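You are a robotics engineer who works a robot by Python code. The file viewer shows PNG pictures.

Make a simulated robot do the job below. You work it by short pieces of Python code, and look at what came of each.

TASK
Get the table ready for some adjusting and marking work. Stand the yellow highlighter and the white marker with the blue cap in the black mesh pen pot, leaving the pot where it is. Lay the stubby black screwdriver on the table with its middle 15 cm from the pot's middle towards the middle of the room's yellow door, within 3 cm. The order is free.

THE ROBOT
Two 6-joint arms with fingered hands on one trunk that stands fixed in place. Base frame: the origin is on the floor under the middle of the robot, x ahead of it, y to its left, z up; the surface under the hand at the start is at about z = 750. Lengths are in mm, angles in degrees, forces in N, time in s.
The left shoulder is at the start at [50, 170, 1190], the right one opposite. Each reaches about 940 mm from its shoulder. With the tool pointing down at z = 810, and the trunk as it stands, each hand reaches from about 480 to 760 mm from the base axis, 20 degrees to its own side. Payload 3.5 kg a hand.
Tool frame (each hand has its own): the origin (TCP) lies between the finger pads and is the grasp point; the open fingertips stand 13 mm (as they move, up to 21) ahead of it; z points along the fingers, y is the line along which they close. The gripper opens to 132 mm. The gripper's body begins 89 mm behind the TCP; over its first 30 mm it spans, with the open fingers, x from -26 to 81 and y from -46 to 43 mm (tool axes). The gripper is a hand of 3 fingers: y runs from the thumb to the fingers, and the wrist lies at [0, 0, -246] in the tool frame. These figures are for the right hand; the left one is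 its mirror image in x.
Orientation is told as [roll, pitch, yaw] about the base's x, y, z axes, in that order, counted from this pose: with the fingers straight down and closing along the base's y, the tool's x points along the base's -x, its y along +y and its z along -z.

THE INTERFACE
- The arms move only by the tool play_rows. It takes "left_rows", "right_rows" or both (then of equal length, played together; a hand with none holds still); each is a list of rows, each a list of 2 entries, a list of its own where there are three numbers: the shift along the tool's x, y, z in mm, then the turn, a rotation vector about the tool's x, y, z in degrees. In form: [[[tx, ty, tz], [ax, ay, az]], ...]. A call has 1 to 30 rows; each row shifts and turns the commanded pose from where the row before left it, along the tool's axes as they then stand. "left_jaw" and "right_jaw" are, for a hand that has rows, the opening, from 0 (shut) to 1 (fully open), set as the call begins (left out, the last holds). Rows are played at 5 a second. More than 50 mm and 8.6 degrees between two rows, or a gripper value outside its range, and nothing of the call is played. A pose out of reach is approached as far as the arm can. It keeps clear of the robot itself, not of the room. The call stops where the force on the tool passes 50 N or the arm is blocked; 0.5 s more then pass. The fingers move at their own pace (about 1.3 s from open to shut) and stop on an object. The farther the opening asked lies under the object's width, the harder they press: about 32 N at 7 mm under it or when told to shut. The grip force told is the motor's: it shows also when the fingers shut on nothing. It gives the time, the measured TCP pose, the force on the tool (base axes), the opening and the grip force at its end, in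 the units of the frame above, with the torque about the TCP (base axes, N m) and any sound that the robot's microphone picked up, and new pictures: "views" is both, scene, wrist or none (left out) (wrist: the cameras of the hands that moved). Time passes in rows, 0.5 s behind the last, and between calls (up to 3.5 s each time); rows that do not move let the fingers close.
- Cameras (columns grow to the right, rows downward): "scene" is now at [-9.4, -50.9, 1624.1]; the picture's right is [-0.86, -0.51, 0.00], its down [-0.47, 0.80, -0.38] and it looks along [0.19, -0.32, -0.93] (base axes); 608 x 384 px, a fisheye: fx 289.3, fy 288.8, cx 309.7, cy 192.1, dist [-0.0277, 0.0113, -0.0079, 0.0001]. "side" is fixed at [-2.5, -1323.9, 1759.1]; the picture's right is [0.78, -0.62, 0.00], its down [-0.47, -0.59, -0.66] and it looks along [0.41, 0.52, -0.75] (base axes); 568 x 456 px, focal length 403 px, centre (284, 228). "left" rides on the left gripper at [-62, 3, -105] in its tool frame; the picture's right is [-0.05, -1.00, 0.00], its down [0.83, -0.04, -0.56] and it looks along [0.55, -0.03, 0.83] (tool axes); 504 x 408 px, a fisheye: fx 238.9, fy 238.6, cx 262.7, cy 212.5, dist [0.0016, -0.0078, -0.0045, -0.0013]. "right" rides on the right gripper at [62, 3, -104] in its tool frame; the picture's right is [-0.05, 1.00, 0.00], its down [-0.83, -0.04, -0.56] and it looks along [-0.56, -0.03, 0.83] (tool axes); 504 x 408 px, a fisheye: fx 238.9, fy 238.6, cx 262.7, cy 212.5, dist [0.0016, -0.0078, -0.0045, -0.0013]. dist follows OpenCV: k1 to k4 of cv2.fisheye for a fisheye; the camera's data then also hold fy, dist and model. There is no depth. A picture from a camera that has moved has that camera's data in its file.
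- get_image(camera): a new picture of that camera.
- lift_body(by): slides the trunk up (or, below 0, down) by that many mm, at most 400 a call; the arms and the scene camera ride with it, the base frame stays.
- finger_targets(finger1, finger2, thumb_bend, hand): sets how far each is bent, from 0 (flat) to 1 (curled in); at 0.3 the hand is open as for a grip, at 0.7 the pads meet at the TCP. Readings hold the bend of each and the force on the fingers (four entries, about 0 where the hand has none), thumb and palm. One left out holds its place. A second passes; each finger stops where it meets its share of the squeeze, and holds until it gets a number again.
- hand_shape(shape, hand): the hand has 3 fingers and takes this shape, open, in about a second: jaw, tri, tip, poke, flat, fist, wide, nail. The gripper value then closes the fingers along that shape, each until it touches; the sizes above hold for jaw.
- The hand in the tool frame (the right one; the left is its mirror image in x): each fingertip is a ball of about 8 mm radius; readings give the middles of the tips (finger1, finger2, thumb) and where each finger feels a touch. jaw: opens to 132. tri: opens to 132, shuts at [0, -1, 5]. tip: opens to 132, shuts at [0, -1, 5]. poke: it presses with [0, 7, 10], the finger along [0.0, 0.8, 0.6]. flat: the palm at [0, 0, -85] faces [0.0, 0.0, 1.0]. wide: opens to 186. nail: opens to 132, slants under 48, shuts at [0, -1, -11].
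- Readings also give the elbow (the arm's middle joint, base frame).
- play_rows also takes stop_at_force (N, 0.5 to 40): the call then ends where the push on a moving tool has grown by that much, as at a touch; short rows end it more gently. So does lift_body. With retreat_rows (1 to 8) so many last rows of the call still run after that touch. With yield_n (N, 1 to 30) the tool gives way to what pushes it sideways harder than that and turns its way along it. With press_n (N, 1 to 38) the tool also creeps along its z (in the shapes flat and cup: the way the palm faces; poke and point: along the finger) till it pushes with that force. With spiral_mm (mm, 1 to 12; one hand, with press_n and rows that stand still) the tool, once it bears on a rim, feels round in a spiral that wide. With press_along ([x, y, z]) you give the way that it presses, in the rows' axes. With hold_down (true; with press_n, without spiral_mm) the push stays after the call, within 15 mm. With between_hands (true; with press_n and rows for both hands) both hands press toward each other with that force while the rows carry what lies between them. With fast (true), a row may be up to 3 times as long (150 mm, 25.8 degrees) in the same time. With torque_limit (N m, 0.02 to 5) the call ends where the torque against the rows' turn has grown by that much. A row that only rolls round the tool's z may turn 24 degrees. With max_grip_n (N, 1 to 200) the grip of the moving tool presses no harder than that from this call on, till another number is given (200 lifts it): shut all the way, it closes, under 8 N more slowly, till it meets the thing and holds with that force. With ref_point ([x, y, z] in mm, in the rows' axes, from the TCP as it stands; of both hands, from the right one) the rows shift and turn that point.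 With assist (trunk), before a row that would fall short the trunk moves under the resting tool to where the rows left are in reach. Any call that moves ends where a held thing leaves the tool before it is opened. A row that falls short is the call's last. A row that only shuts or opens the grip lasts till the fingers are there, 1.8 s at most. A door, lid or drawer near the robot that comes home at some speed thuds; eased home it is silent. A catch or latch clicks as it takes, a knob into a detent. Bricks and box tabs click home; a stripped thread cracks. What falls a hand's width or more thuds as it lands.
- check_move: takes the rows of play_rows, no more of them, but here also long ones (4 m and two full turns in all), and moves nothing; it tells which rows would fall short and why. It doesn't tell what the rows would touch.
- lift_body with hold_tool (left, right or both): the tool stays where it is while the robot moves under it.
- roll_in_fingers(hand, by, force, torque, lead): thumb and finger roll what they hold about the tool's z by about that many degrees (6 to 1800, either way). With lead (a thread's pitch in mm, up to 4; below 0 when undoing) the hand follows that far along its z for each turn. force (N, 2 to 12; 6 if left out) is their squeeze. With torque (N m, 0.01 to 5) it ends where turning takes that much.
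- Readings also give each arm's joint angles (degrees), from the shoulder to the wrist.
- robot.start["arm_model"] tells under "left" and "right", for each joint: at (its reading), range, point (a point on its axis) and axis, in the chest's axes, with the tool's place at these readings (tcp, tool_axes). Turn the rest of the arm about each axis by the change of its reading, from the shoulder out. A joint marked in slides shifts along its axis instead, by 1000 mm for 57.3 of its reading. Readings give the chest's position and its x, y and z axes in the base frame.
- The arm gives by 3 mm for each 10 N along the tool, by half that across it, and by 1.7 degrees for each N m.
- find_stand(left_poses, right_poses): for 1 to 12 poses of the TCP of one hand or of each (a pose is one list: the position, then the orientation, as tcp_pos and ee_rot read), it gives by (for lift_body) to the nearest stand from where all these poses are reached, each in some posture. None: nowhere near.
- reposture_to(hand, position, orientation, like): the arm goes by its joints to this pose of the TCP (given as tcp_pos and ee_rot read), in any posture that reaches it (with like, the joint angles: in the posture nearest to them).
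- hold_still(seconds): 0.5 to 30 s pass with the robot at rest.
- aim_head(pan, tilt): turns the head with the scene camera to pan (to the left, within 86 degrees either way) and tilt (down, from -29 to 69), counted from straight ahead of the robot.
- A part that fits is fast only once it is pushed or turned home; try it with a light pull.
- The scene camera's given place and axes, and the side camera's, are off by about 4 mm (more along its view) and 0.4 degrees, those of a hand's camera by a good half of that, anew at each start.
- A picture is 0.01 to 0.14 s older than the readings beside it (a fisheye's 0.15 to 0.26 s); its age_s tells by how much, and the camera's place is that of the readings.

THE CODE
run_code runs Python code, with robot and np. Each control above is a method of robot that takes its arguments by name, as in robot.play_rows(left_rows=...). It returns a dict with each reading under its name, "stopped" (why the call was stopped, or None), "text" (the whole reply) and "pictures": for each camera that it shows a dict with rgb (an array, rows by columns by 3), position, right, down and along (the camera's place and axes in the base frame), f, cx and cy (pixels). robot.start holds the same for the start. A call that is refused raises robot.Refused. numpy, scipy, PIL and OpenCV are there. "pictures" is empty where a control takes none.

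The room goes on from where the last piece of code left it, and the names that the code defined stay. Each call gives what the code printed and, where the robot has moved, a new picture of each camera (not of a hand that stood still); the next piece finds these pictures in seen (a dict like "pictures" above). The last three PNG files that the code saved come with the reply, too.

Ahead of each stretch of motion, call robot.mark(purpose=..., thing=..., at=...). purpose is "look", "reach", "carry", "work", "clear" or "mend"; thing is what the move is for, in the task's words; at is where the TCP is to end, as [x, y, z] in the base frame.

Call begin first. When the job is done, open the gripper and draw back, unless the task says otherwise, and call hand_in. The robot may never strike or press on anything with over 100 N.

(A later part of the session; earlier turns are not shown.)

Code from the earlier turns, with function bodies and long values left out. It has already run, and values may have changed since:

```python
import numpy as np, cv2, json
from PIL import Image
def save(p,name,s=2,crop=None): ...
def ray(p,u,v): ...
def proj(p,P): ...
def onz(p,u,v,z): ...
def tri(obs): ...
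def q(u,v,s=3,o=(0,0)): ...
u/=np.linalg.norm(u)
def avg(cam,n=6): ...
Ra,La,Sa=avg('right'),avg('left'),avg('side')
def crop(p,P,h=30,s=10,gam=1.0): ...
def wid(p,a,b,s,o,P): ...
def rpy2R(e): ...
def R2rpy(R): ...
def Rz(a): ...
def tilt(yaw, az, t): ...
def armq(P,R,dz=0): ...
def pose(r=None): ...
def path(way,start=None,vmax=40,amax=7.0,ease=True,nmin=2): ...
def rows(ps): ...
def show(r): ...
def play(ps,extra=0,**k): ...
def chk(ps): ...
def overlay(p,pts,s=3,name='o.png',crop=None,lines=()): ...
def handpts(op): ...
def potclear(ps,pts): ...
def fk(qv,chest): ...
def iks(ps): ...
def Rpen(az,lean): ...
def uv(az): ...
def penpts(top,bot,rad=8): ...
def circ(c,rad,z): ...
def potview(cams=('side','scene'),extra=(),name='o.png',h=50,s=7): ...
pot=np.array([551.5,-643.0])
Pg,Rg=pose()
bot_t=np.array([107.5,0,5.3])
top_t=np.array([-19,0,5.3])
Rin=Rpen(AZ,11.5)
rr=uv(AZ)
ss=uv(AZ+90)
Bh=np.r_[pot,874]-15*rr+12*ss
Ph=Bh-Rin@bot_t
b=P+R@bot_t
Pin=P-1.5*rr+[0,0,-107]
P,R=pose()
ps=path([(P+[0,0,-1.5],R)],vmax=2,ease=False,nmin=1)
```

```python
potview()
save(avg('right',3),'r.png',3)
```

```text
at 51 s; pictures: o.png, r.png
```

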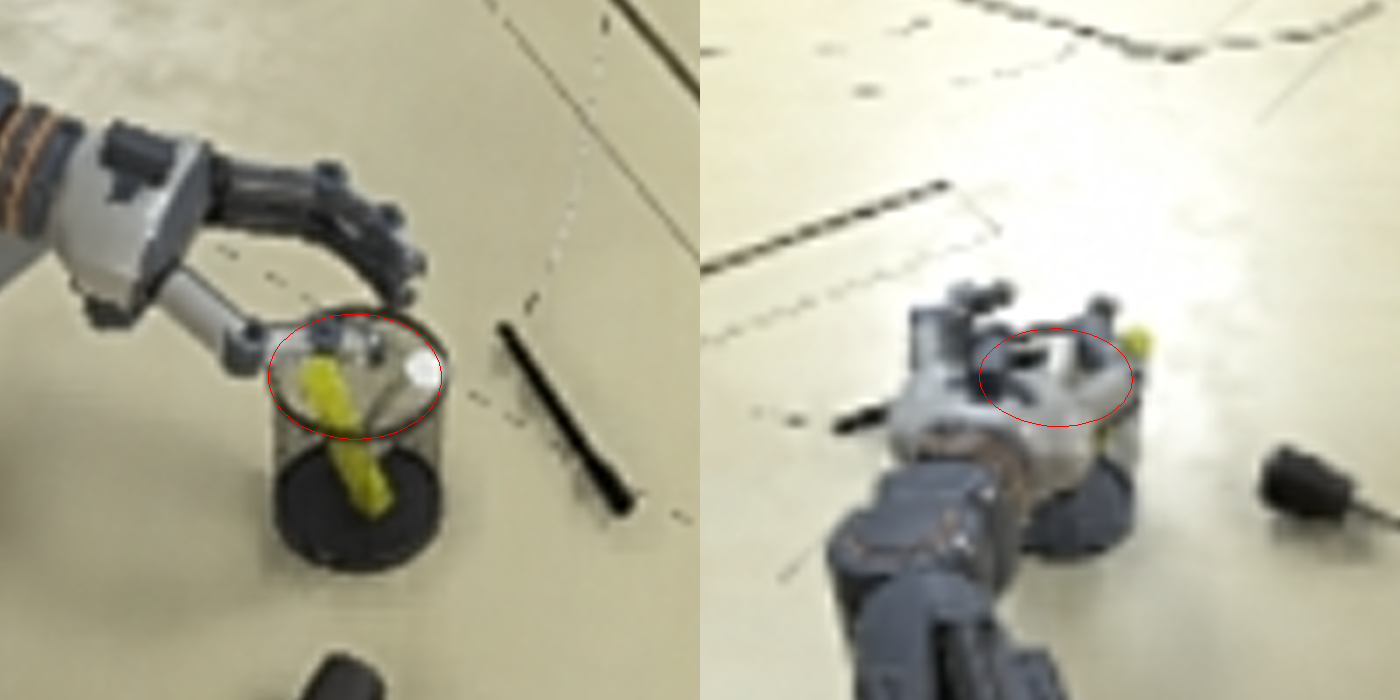

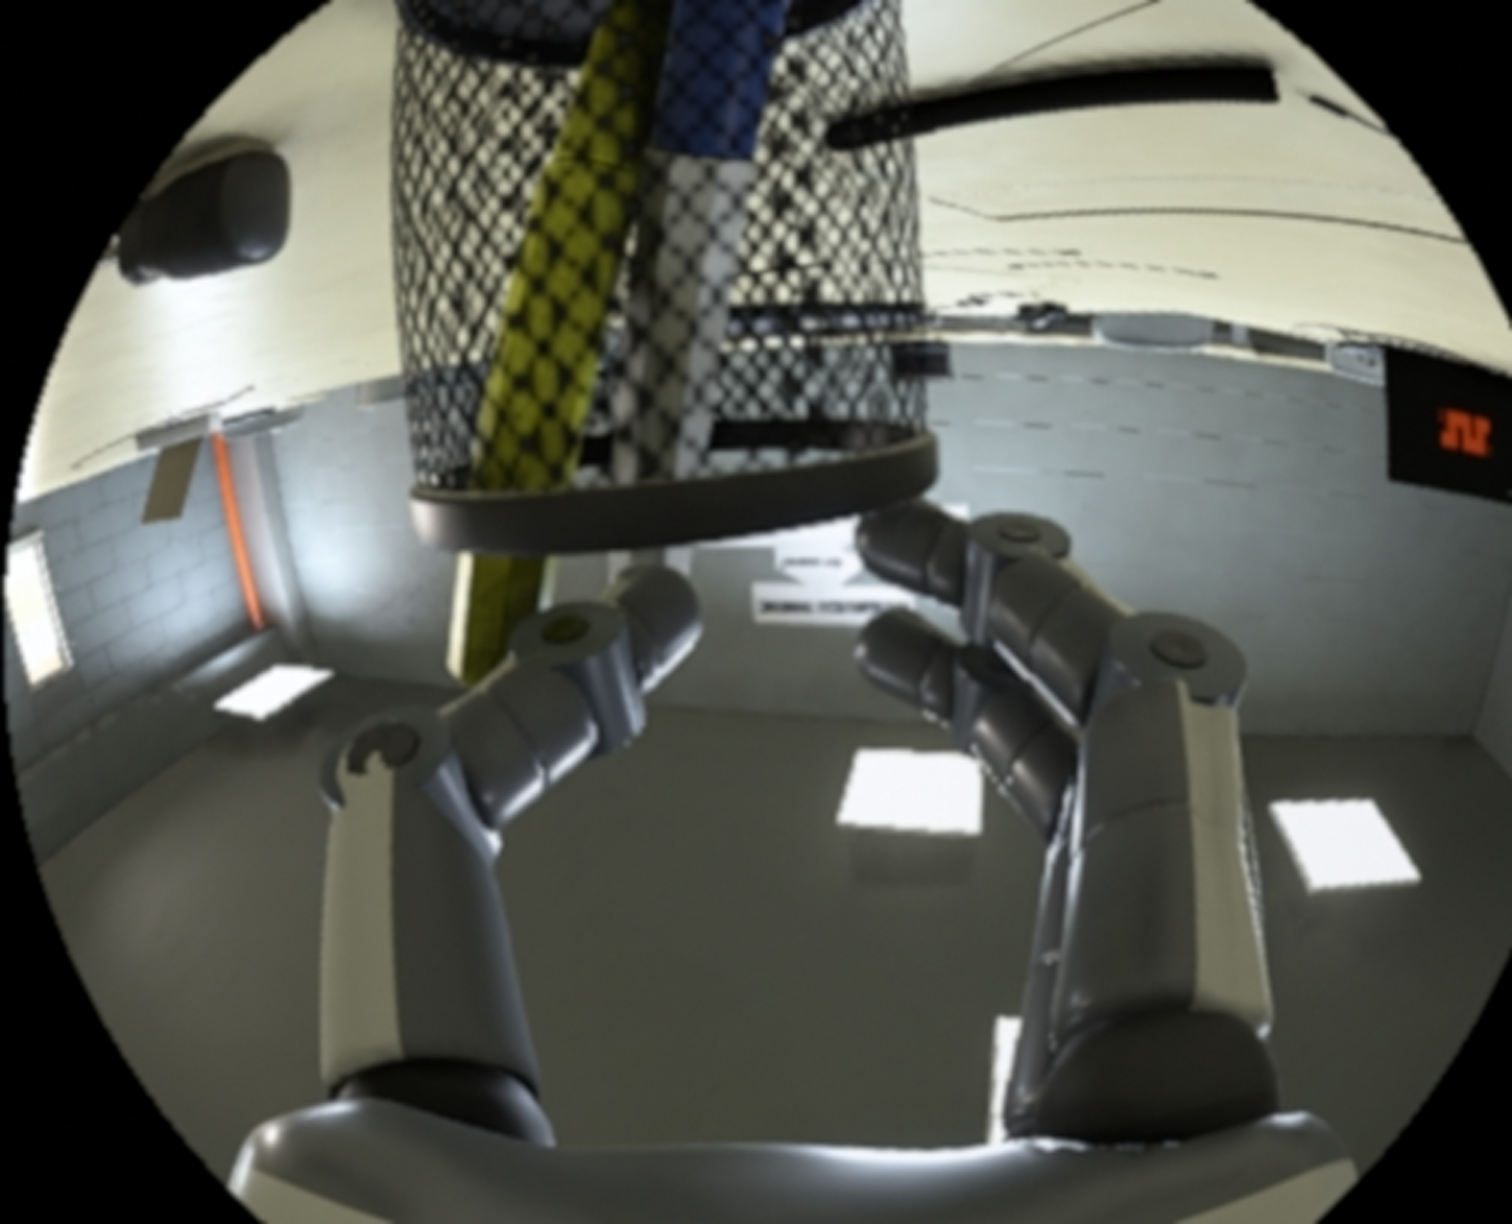

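```python
P,R=pose()
Pe=np.array([520,-490,985.]); Re=tilt(-45,-40,38)
robot.mark(purpose="clear",thing="pen pot with both pens",at=list(Pe))
full=path([(P-10*rr+4*ss+[0,0,42],R),([538,-570,965],tilt(-53,-50,62)),(Pe,Re)],vmax=22,amax=5)
k=next(i for i,p in enumerate(full) if p[0][2]>P[2]+40)
print(k,len(full),potclear(full,handpts(26))); chk(full)
r=play(full[:k+1])
r=play(full[k:],right_jaw=1.0)
Sf,Cf,Rf=avg('side',4),avg('scene',4),avg('right',4)
ims=[crop(p,[505,-690,790],55,8,0.9) for p in (Sf,Cf)]
oS,oC=ims[0][1],ims[1][1]; print(oS,oC)
Image.fromarray(np.hstack([i[0] for i in ims])).save('fin.png')
save(Rf,'r.png',3)
```

```text
3 15 [8, 19, 36, 55, 70, 84, 96, 109, 118, 127, 137, 147, 154, 158]
14 right hand would fall short: row 7, 8, 9 (row 7: joint 3 at its end (1 is at the shoulder); short by 9.0 mm and 2.0 degrees; another posture of the arm reaches the last pose; with assist the robot looks for a place from which the rows are in reach)
right fingertips at the last pose, as now bent (base frame): [[530.0, -469.0, 973.0], [543.0, -482.0, 988.0], [506.0, -506.0, 979.0]]
stopped None
time 51.8
right_tcp_pos [559.9, -624.3, 914.4]
right_ee_rot [0.8, -78.4, -58.8]
right_ft_force [0.5, 0.0, 0.7]
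right_moment [0.02, 0.0, 0.01]
right_opening 27.0
right_gripper_force 0.1
right_finger forces [0.0, 0.0, 0.0, 0.0, 0.1, 0.0]
right_fingertips [[12.4, 21.1, 4.2], [-11.9, 20.6, 5.6], [0.1, -21.8, 3.8]]
right_joint angles [33.2, 79.5, 0.0, 2.5, -85.2, -24.3, 0.2]
chest position [1.3, -0.5, 1048.8]
tips base [array([ 578.7, -614.5,  901.5]), array([ 581.5, -620.1,  925. ]), array([ 543.4, -639. ,  913.5])]
stopped None
time 53.2
right_tcp_pos [542.8, -582.4, 959.2]
right_ee_rot [4.2, -66.0, -56.8]
right_ft_force [0.3, 0.2, -0.3]
right_moment [0.02, 0.0, -0.02]
right_opening 130.9
right_gripper_force 0.1
right_finger forces [0.0, 0.1, 0.0, 0.1, 0.1, 0.0]
right_fingertips [[11.7, 74.9, 5.1], [-11.3, 73.9, 4.3], [-0.4, -74.9, 3.9]]
right_joint angles [33.4, 91.3, 0.0, 0.2, -34.7, -31.2, -49.6]
chest position [1.3, -0.5, 1048.8]
right hand out of reach, approached as far as the arm can: row 4 (row 4: joint 3 at its end (1 is at the shoulder); short by 9.0 mm and 2.0 degrees)
tips base [array([ 602.8, -537. ,  948.7]), array([ 606.7, -544.9,  970. ]), array([ 485.3, -630.4,  955.8])]
(np.int64(229), np.int64(182)) (np.int64(282), np.int64(108))
at 53 s; pictures: scene, right, side, fin.png, r.png
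```

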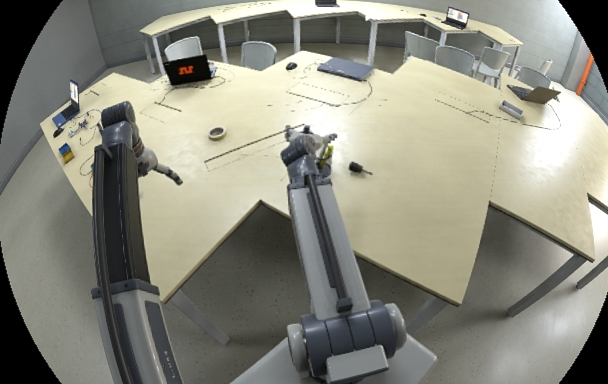

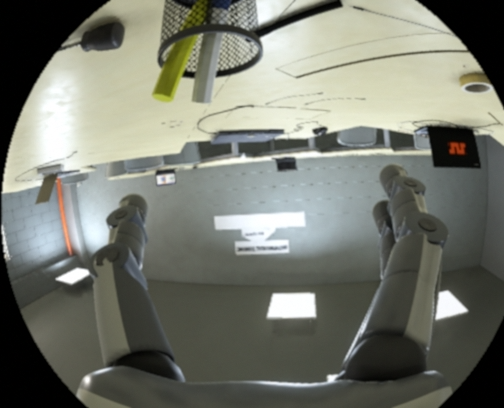

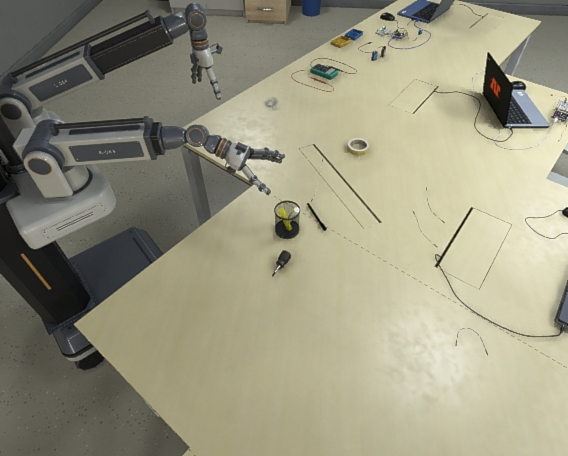

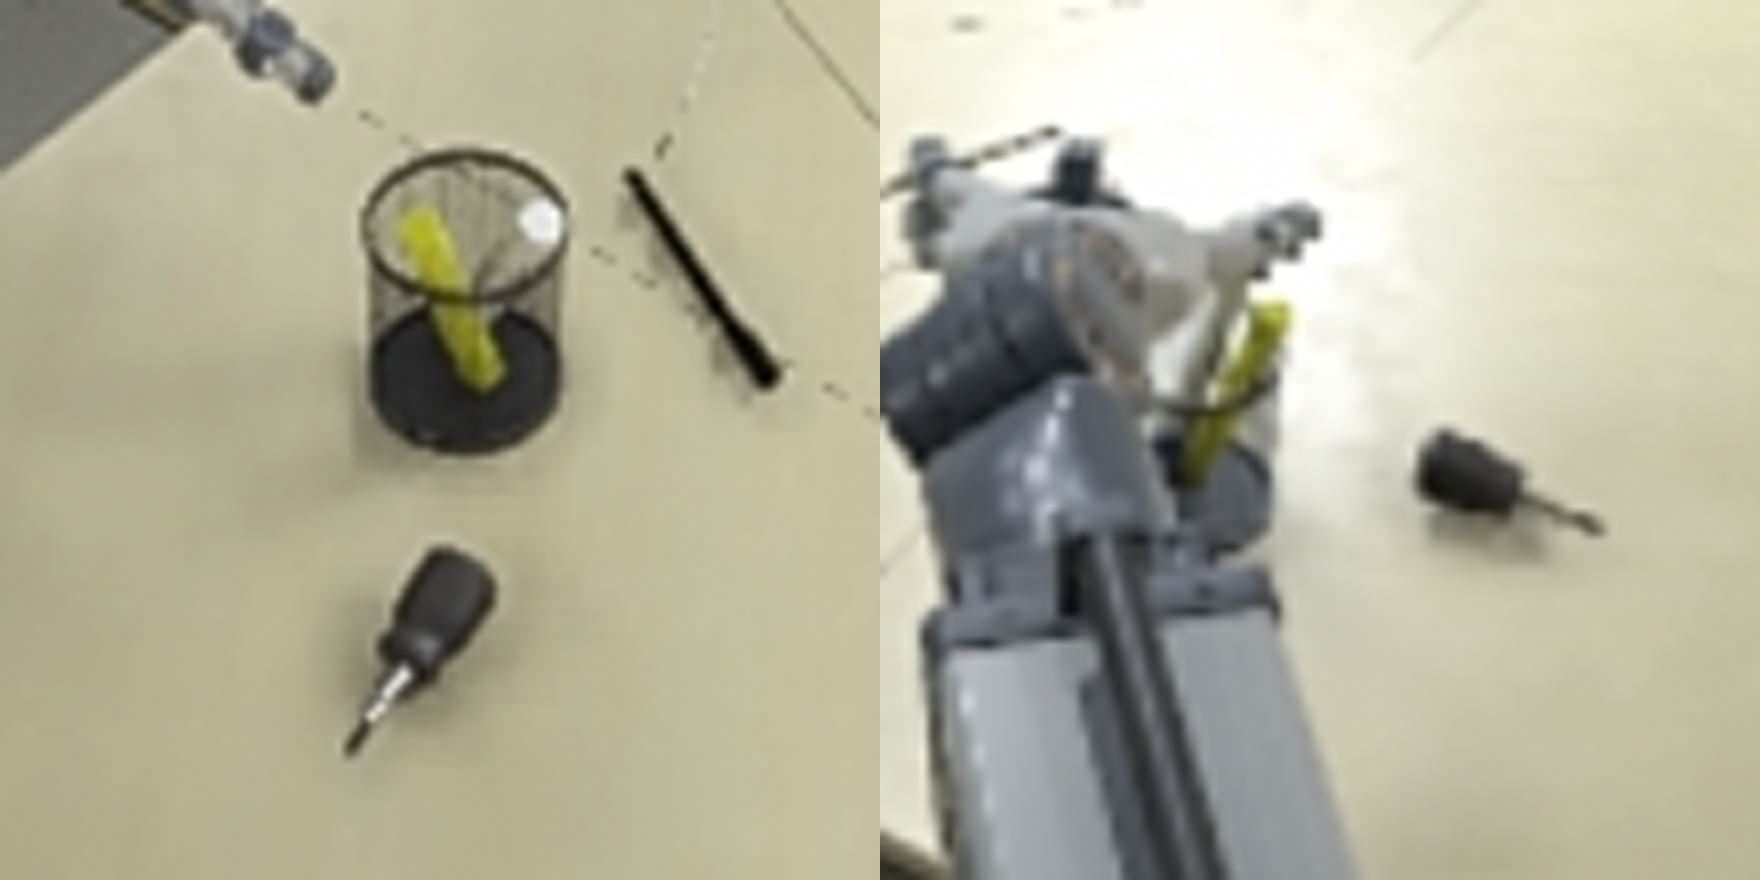

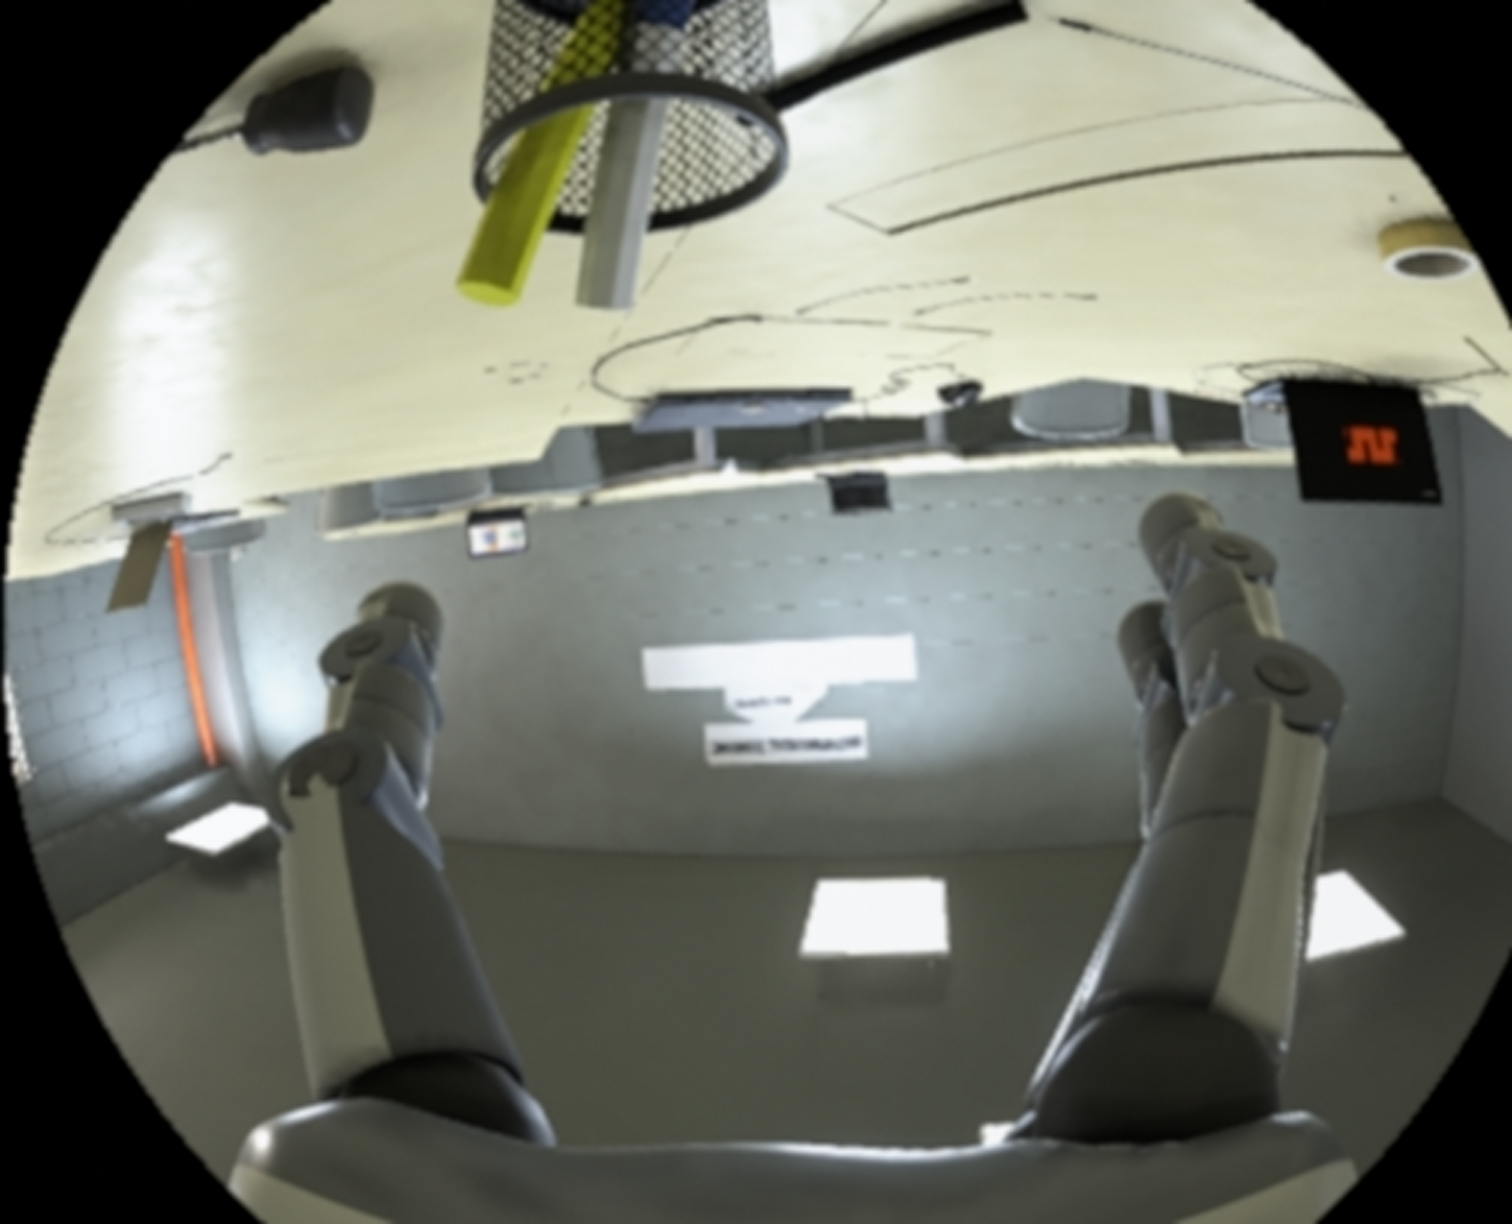

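```python
P,R=pose()
Pe=np.array([580,-515,1015.]); Re=tilt(-48,-44,52)
ps=path([(Pe,Re)],vmax=25,amax=5)
c=robot.check_move(right_rows=rows(ps))['text']; print(c)
if 'every row is in reach' in c:
    robot.mark(purpose="clear",thing="pen pot with both pens",at=list(Pe))
    r=play(ps)
tipF,e1=tri([(Sf,*q(350,752,8,oS)),(Cf,*q(1603-880,529,8,oC))])
butF,e2=tri([(Sf,*q(461,566,8,oS)),(Cf,*q(1422-880,462,8,oC))])
potF=onz(Sf,*q(466,227,8,oS),845.5)
print(tipF,e1,butF,e2,potF)
m=(tipF+butF)[:2]/2; d=m-potF[:2]
print('middle',m,'dist',np.linalg.norm(d),'dir',np.degrees(np.arctan2(d[1],d[0])),'error',np.linalg.norm(m-(potF[:2]+150*u)))
print('pot at start',onz(Sa,*q(288,210,7,(246,180)),845.5))
Sg=avg('side',4)
df=np.abs(Sg['rgb'].astype(int)-Sa['rgb']).max(2).astype(np.uint8)
Image.fromarray(np.hstack([cv2.resize(Sg['rgb'],None,fx=1.5,fy=1.5),cv2.resize(np.dstack([np.clip(df.astype(int)*3,0,255).astype(np.uint8)]*3),None,fx=1.5,fy=1.5)])).save('diff.png')
```

```text
every row is in reach
right fingertips at the last pose, as now bent (base frame): [[632.0, -460.0, 1006.0], [642.0, -472.0, 1025.0], [529.0, -568.0, 1007.0]]
stopped None
time 54.8
right_tcp_pos [579.7, -514.7, 1015.0]
right_ee_rot [5.7, -51.6, -50.9]
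right_ft_force [0.2, -0.2, 1.0]
right_moment [-0.01, 0.0, 0.04]
right_opening 130.9
right_gripper_force 0.0
right_finger forces [0.1, 0.1, 0.0, 0.0, 0.1, 0.0]
right_fingertips [[11.7, 74.9, 5.1], [-11.3, 73.9, 4.3], [0.2, -76.4, 4.9]]
right_joint angles [28.5, 105.0, 0.0, 2.2, -14.5, -55.0, -67.6]
chest position [1.3, -0.4, 1048.8]
tips base [array([ 632.2, -460.3, 1007.3]), array([ 640. , -471.6, 1025.8]), array([ 527.2, -569.8, 1007.1])]
[ 395.7 -766.1  760.3] [4.0, 4.0] [ 478.6 -730.2  771.1] [3.5, 3.5] [ 553.1 -643.9  845.5]
middle [ 437.1 -748.2] dist 155.97139350638346 dir -138.04214248381 error 7.712995667570347
pot at start [ 553.9 -642.5  845.5]
at 55 s; pictures: scene, right, side, diff.png
```

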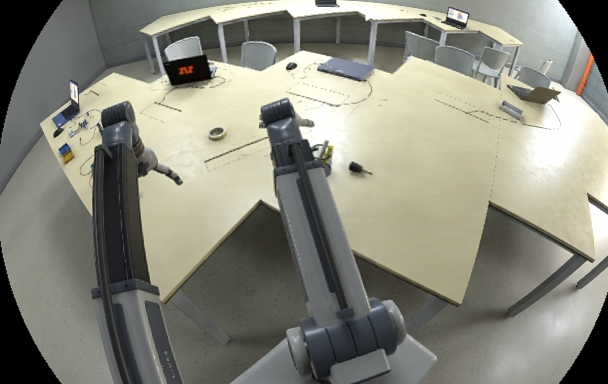

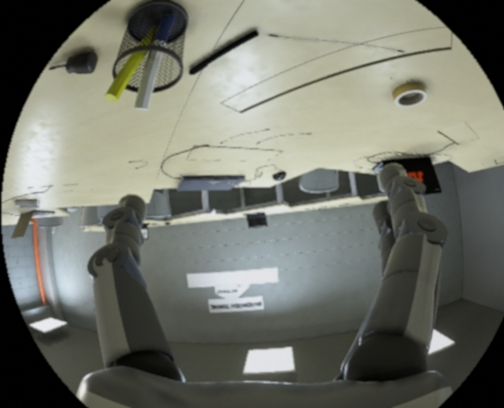

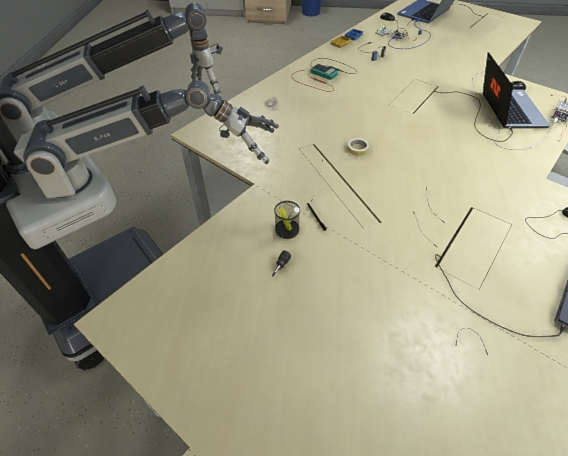

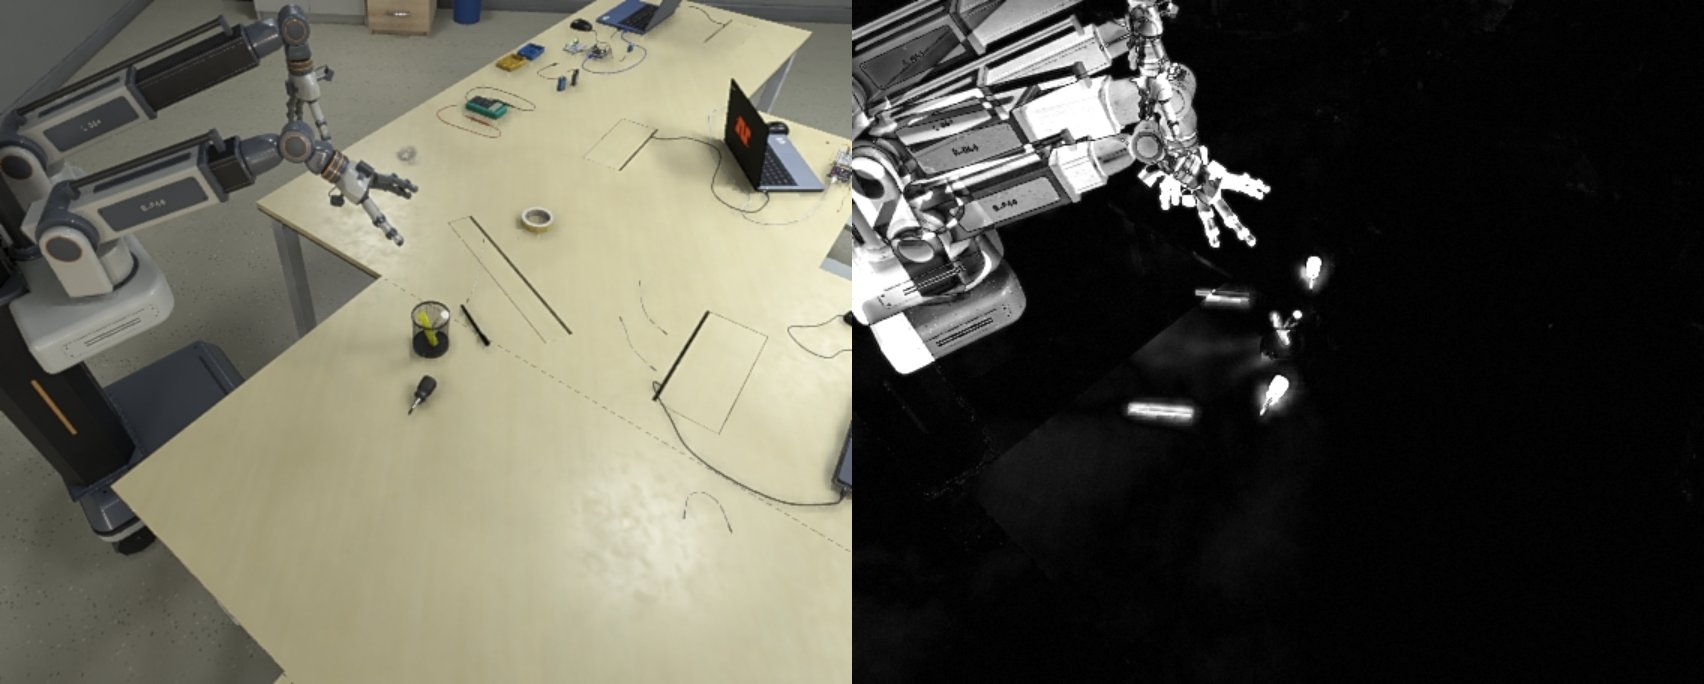

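Request:
hand_in()

```text
Handed in.
```

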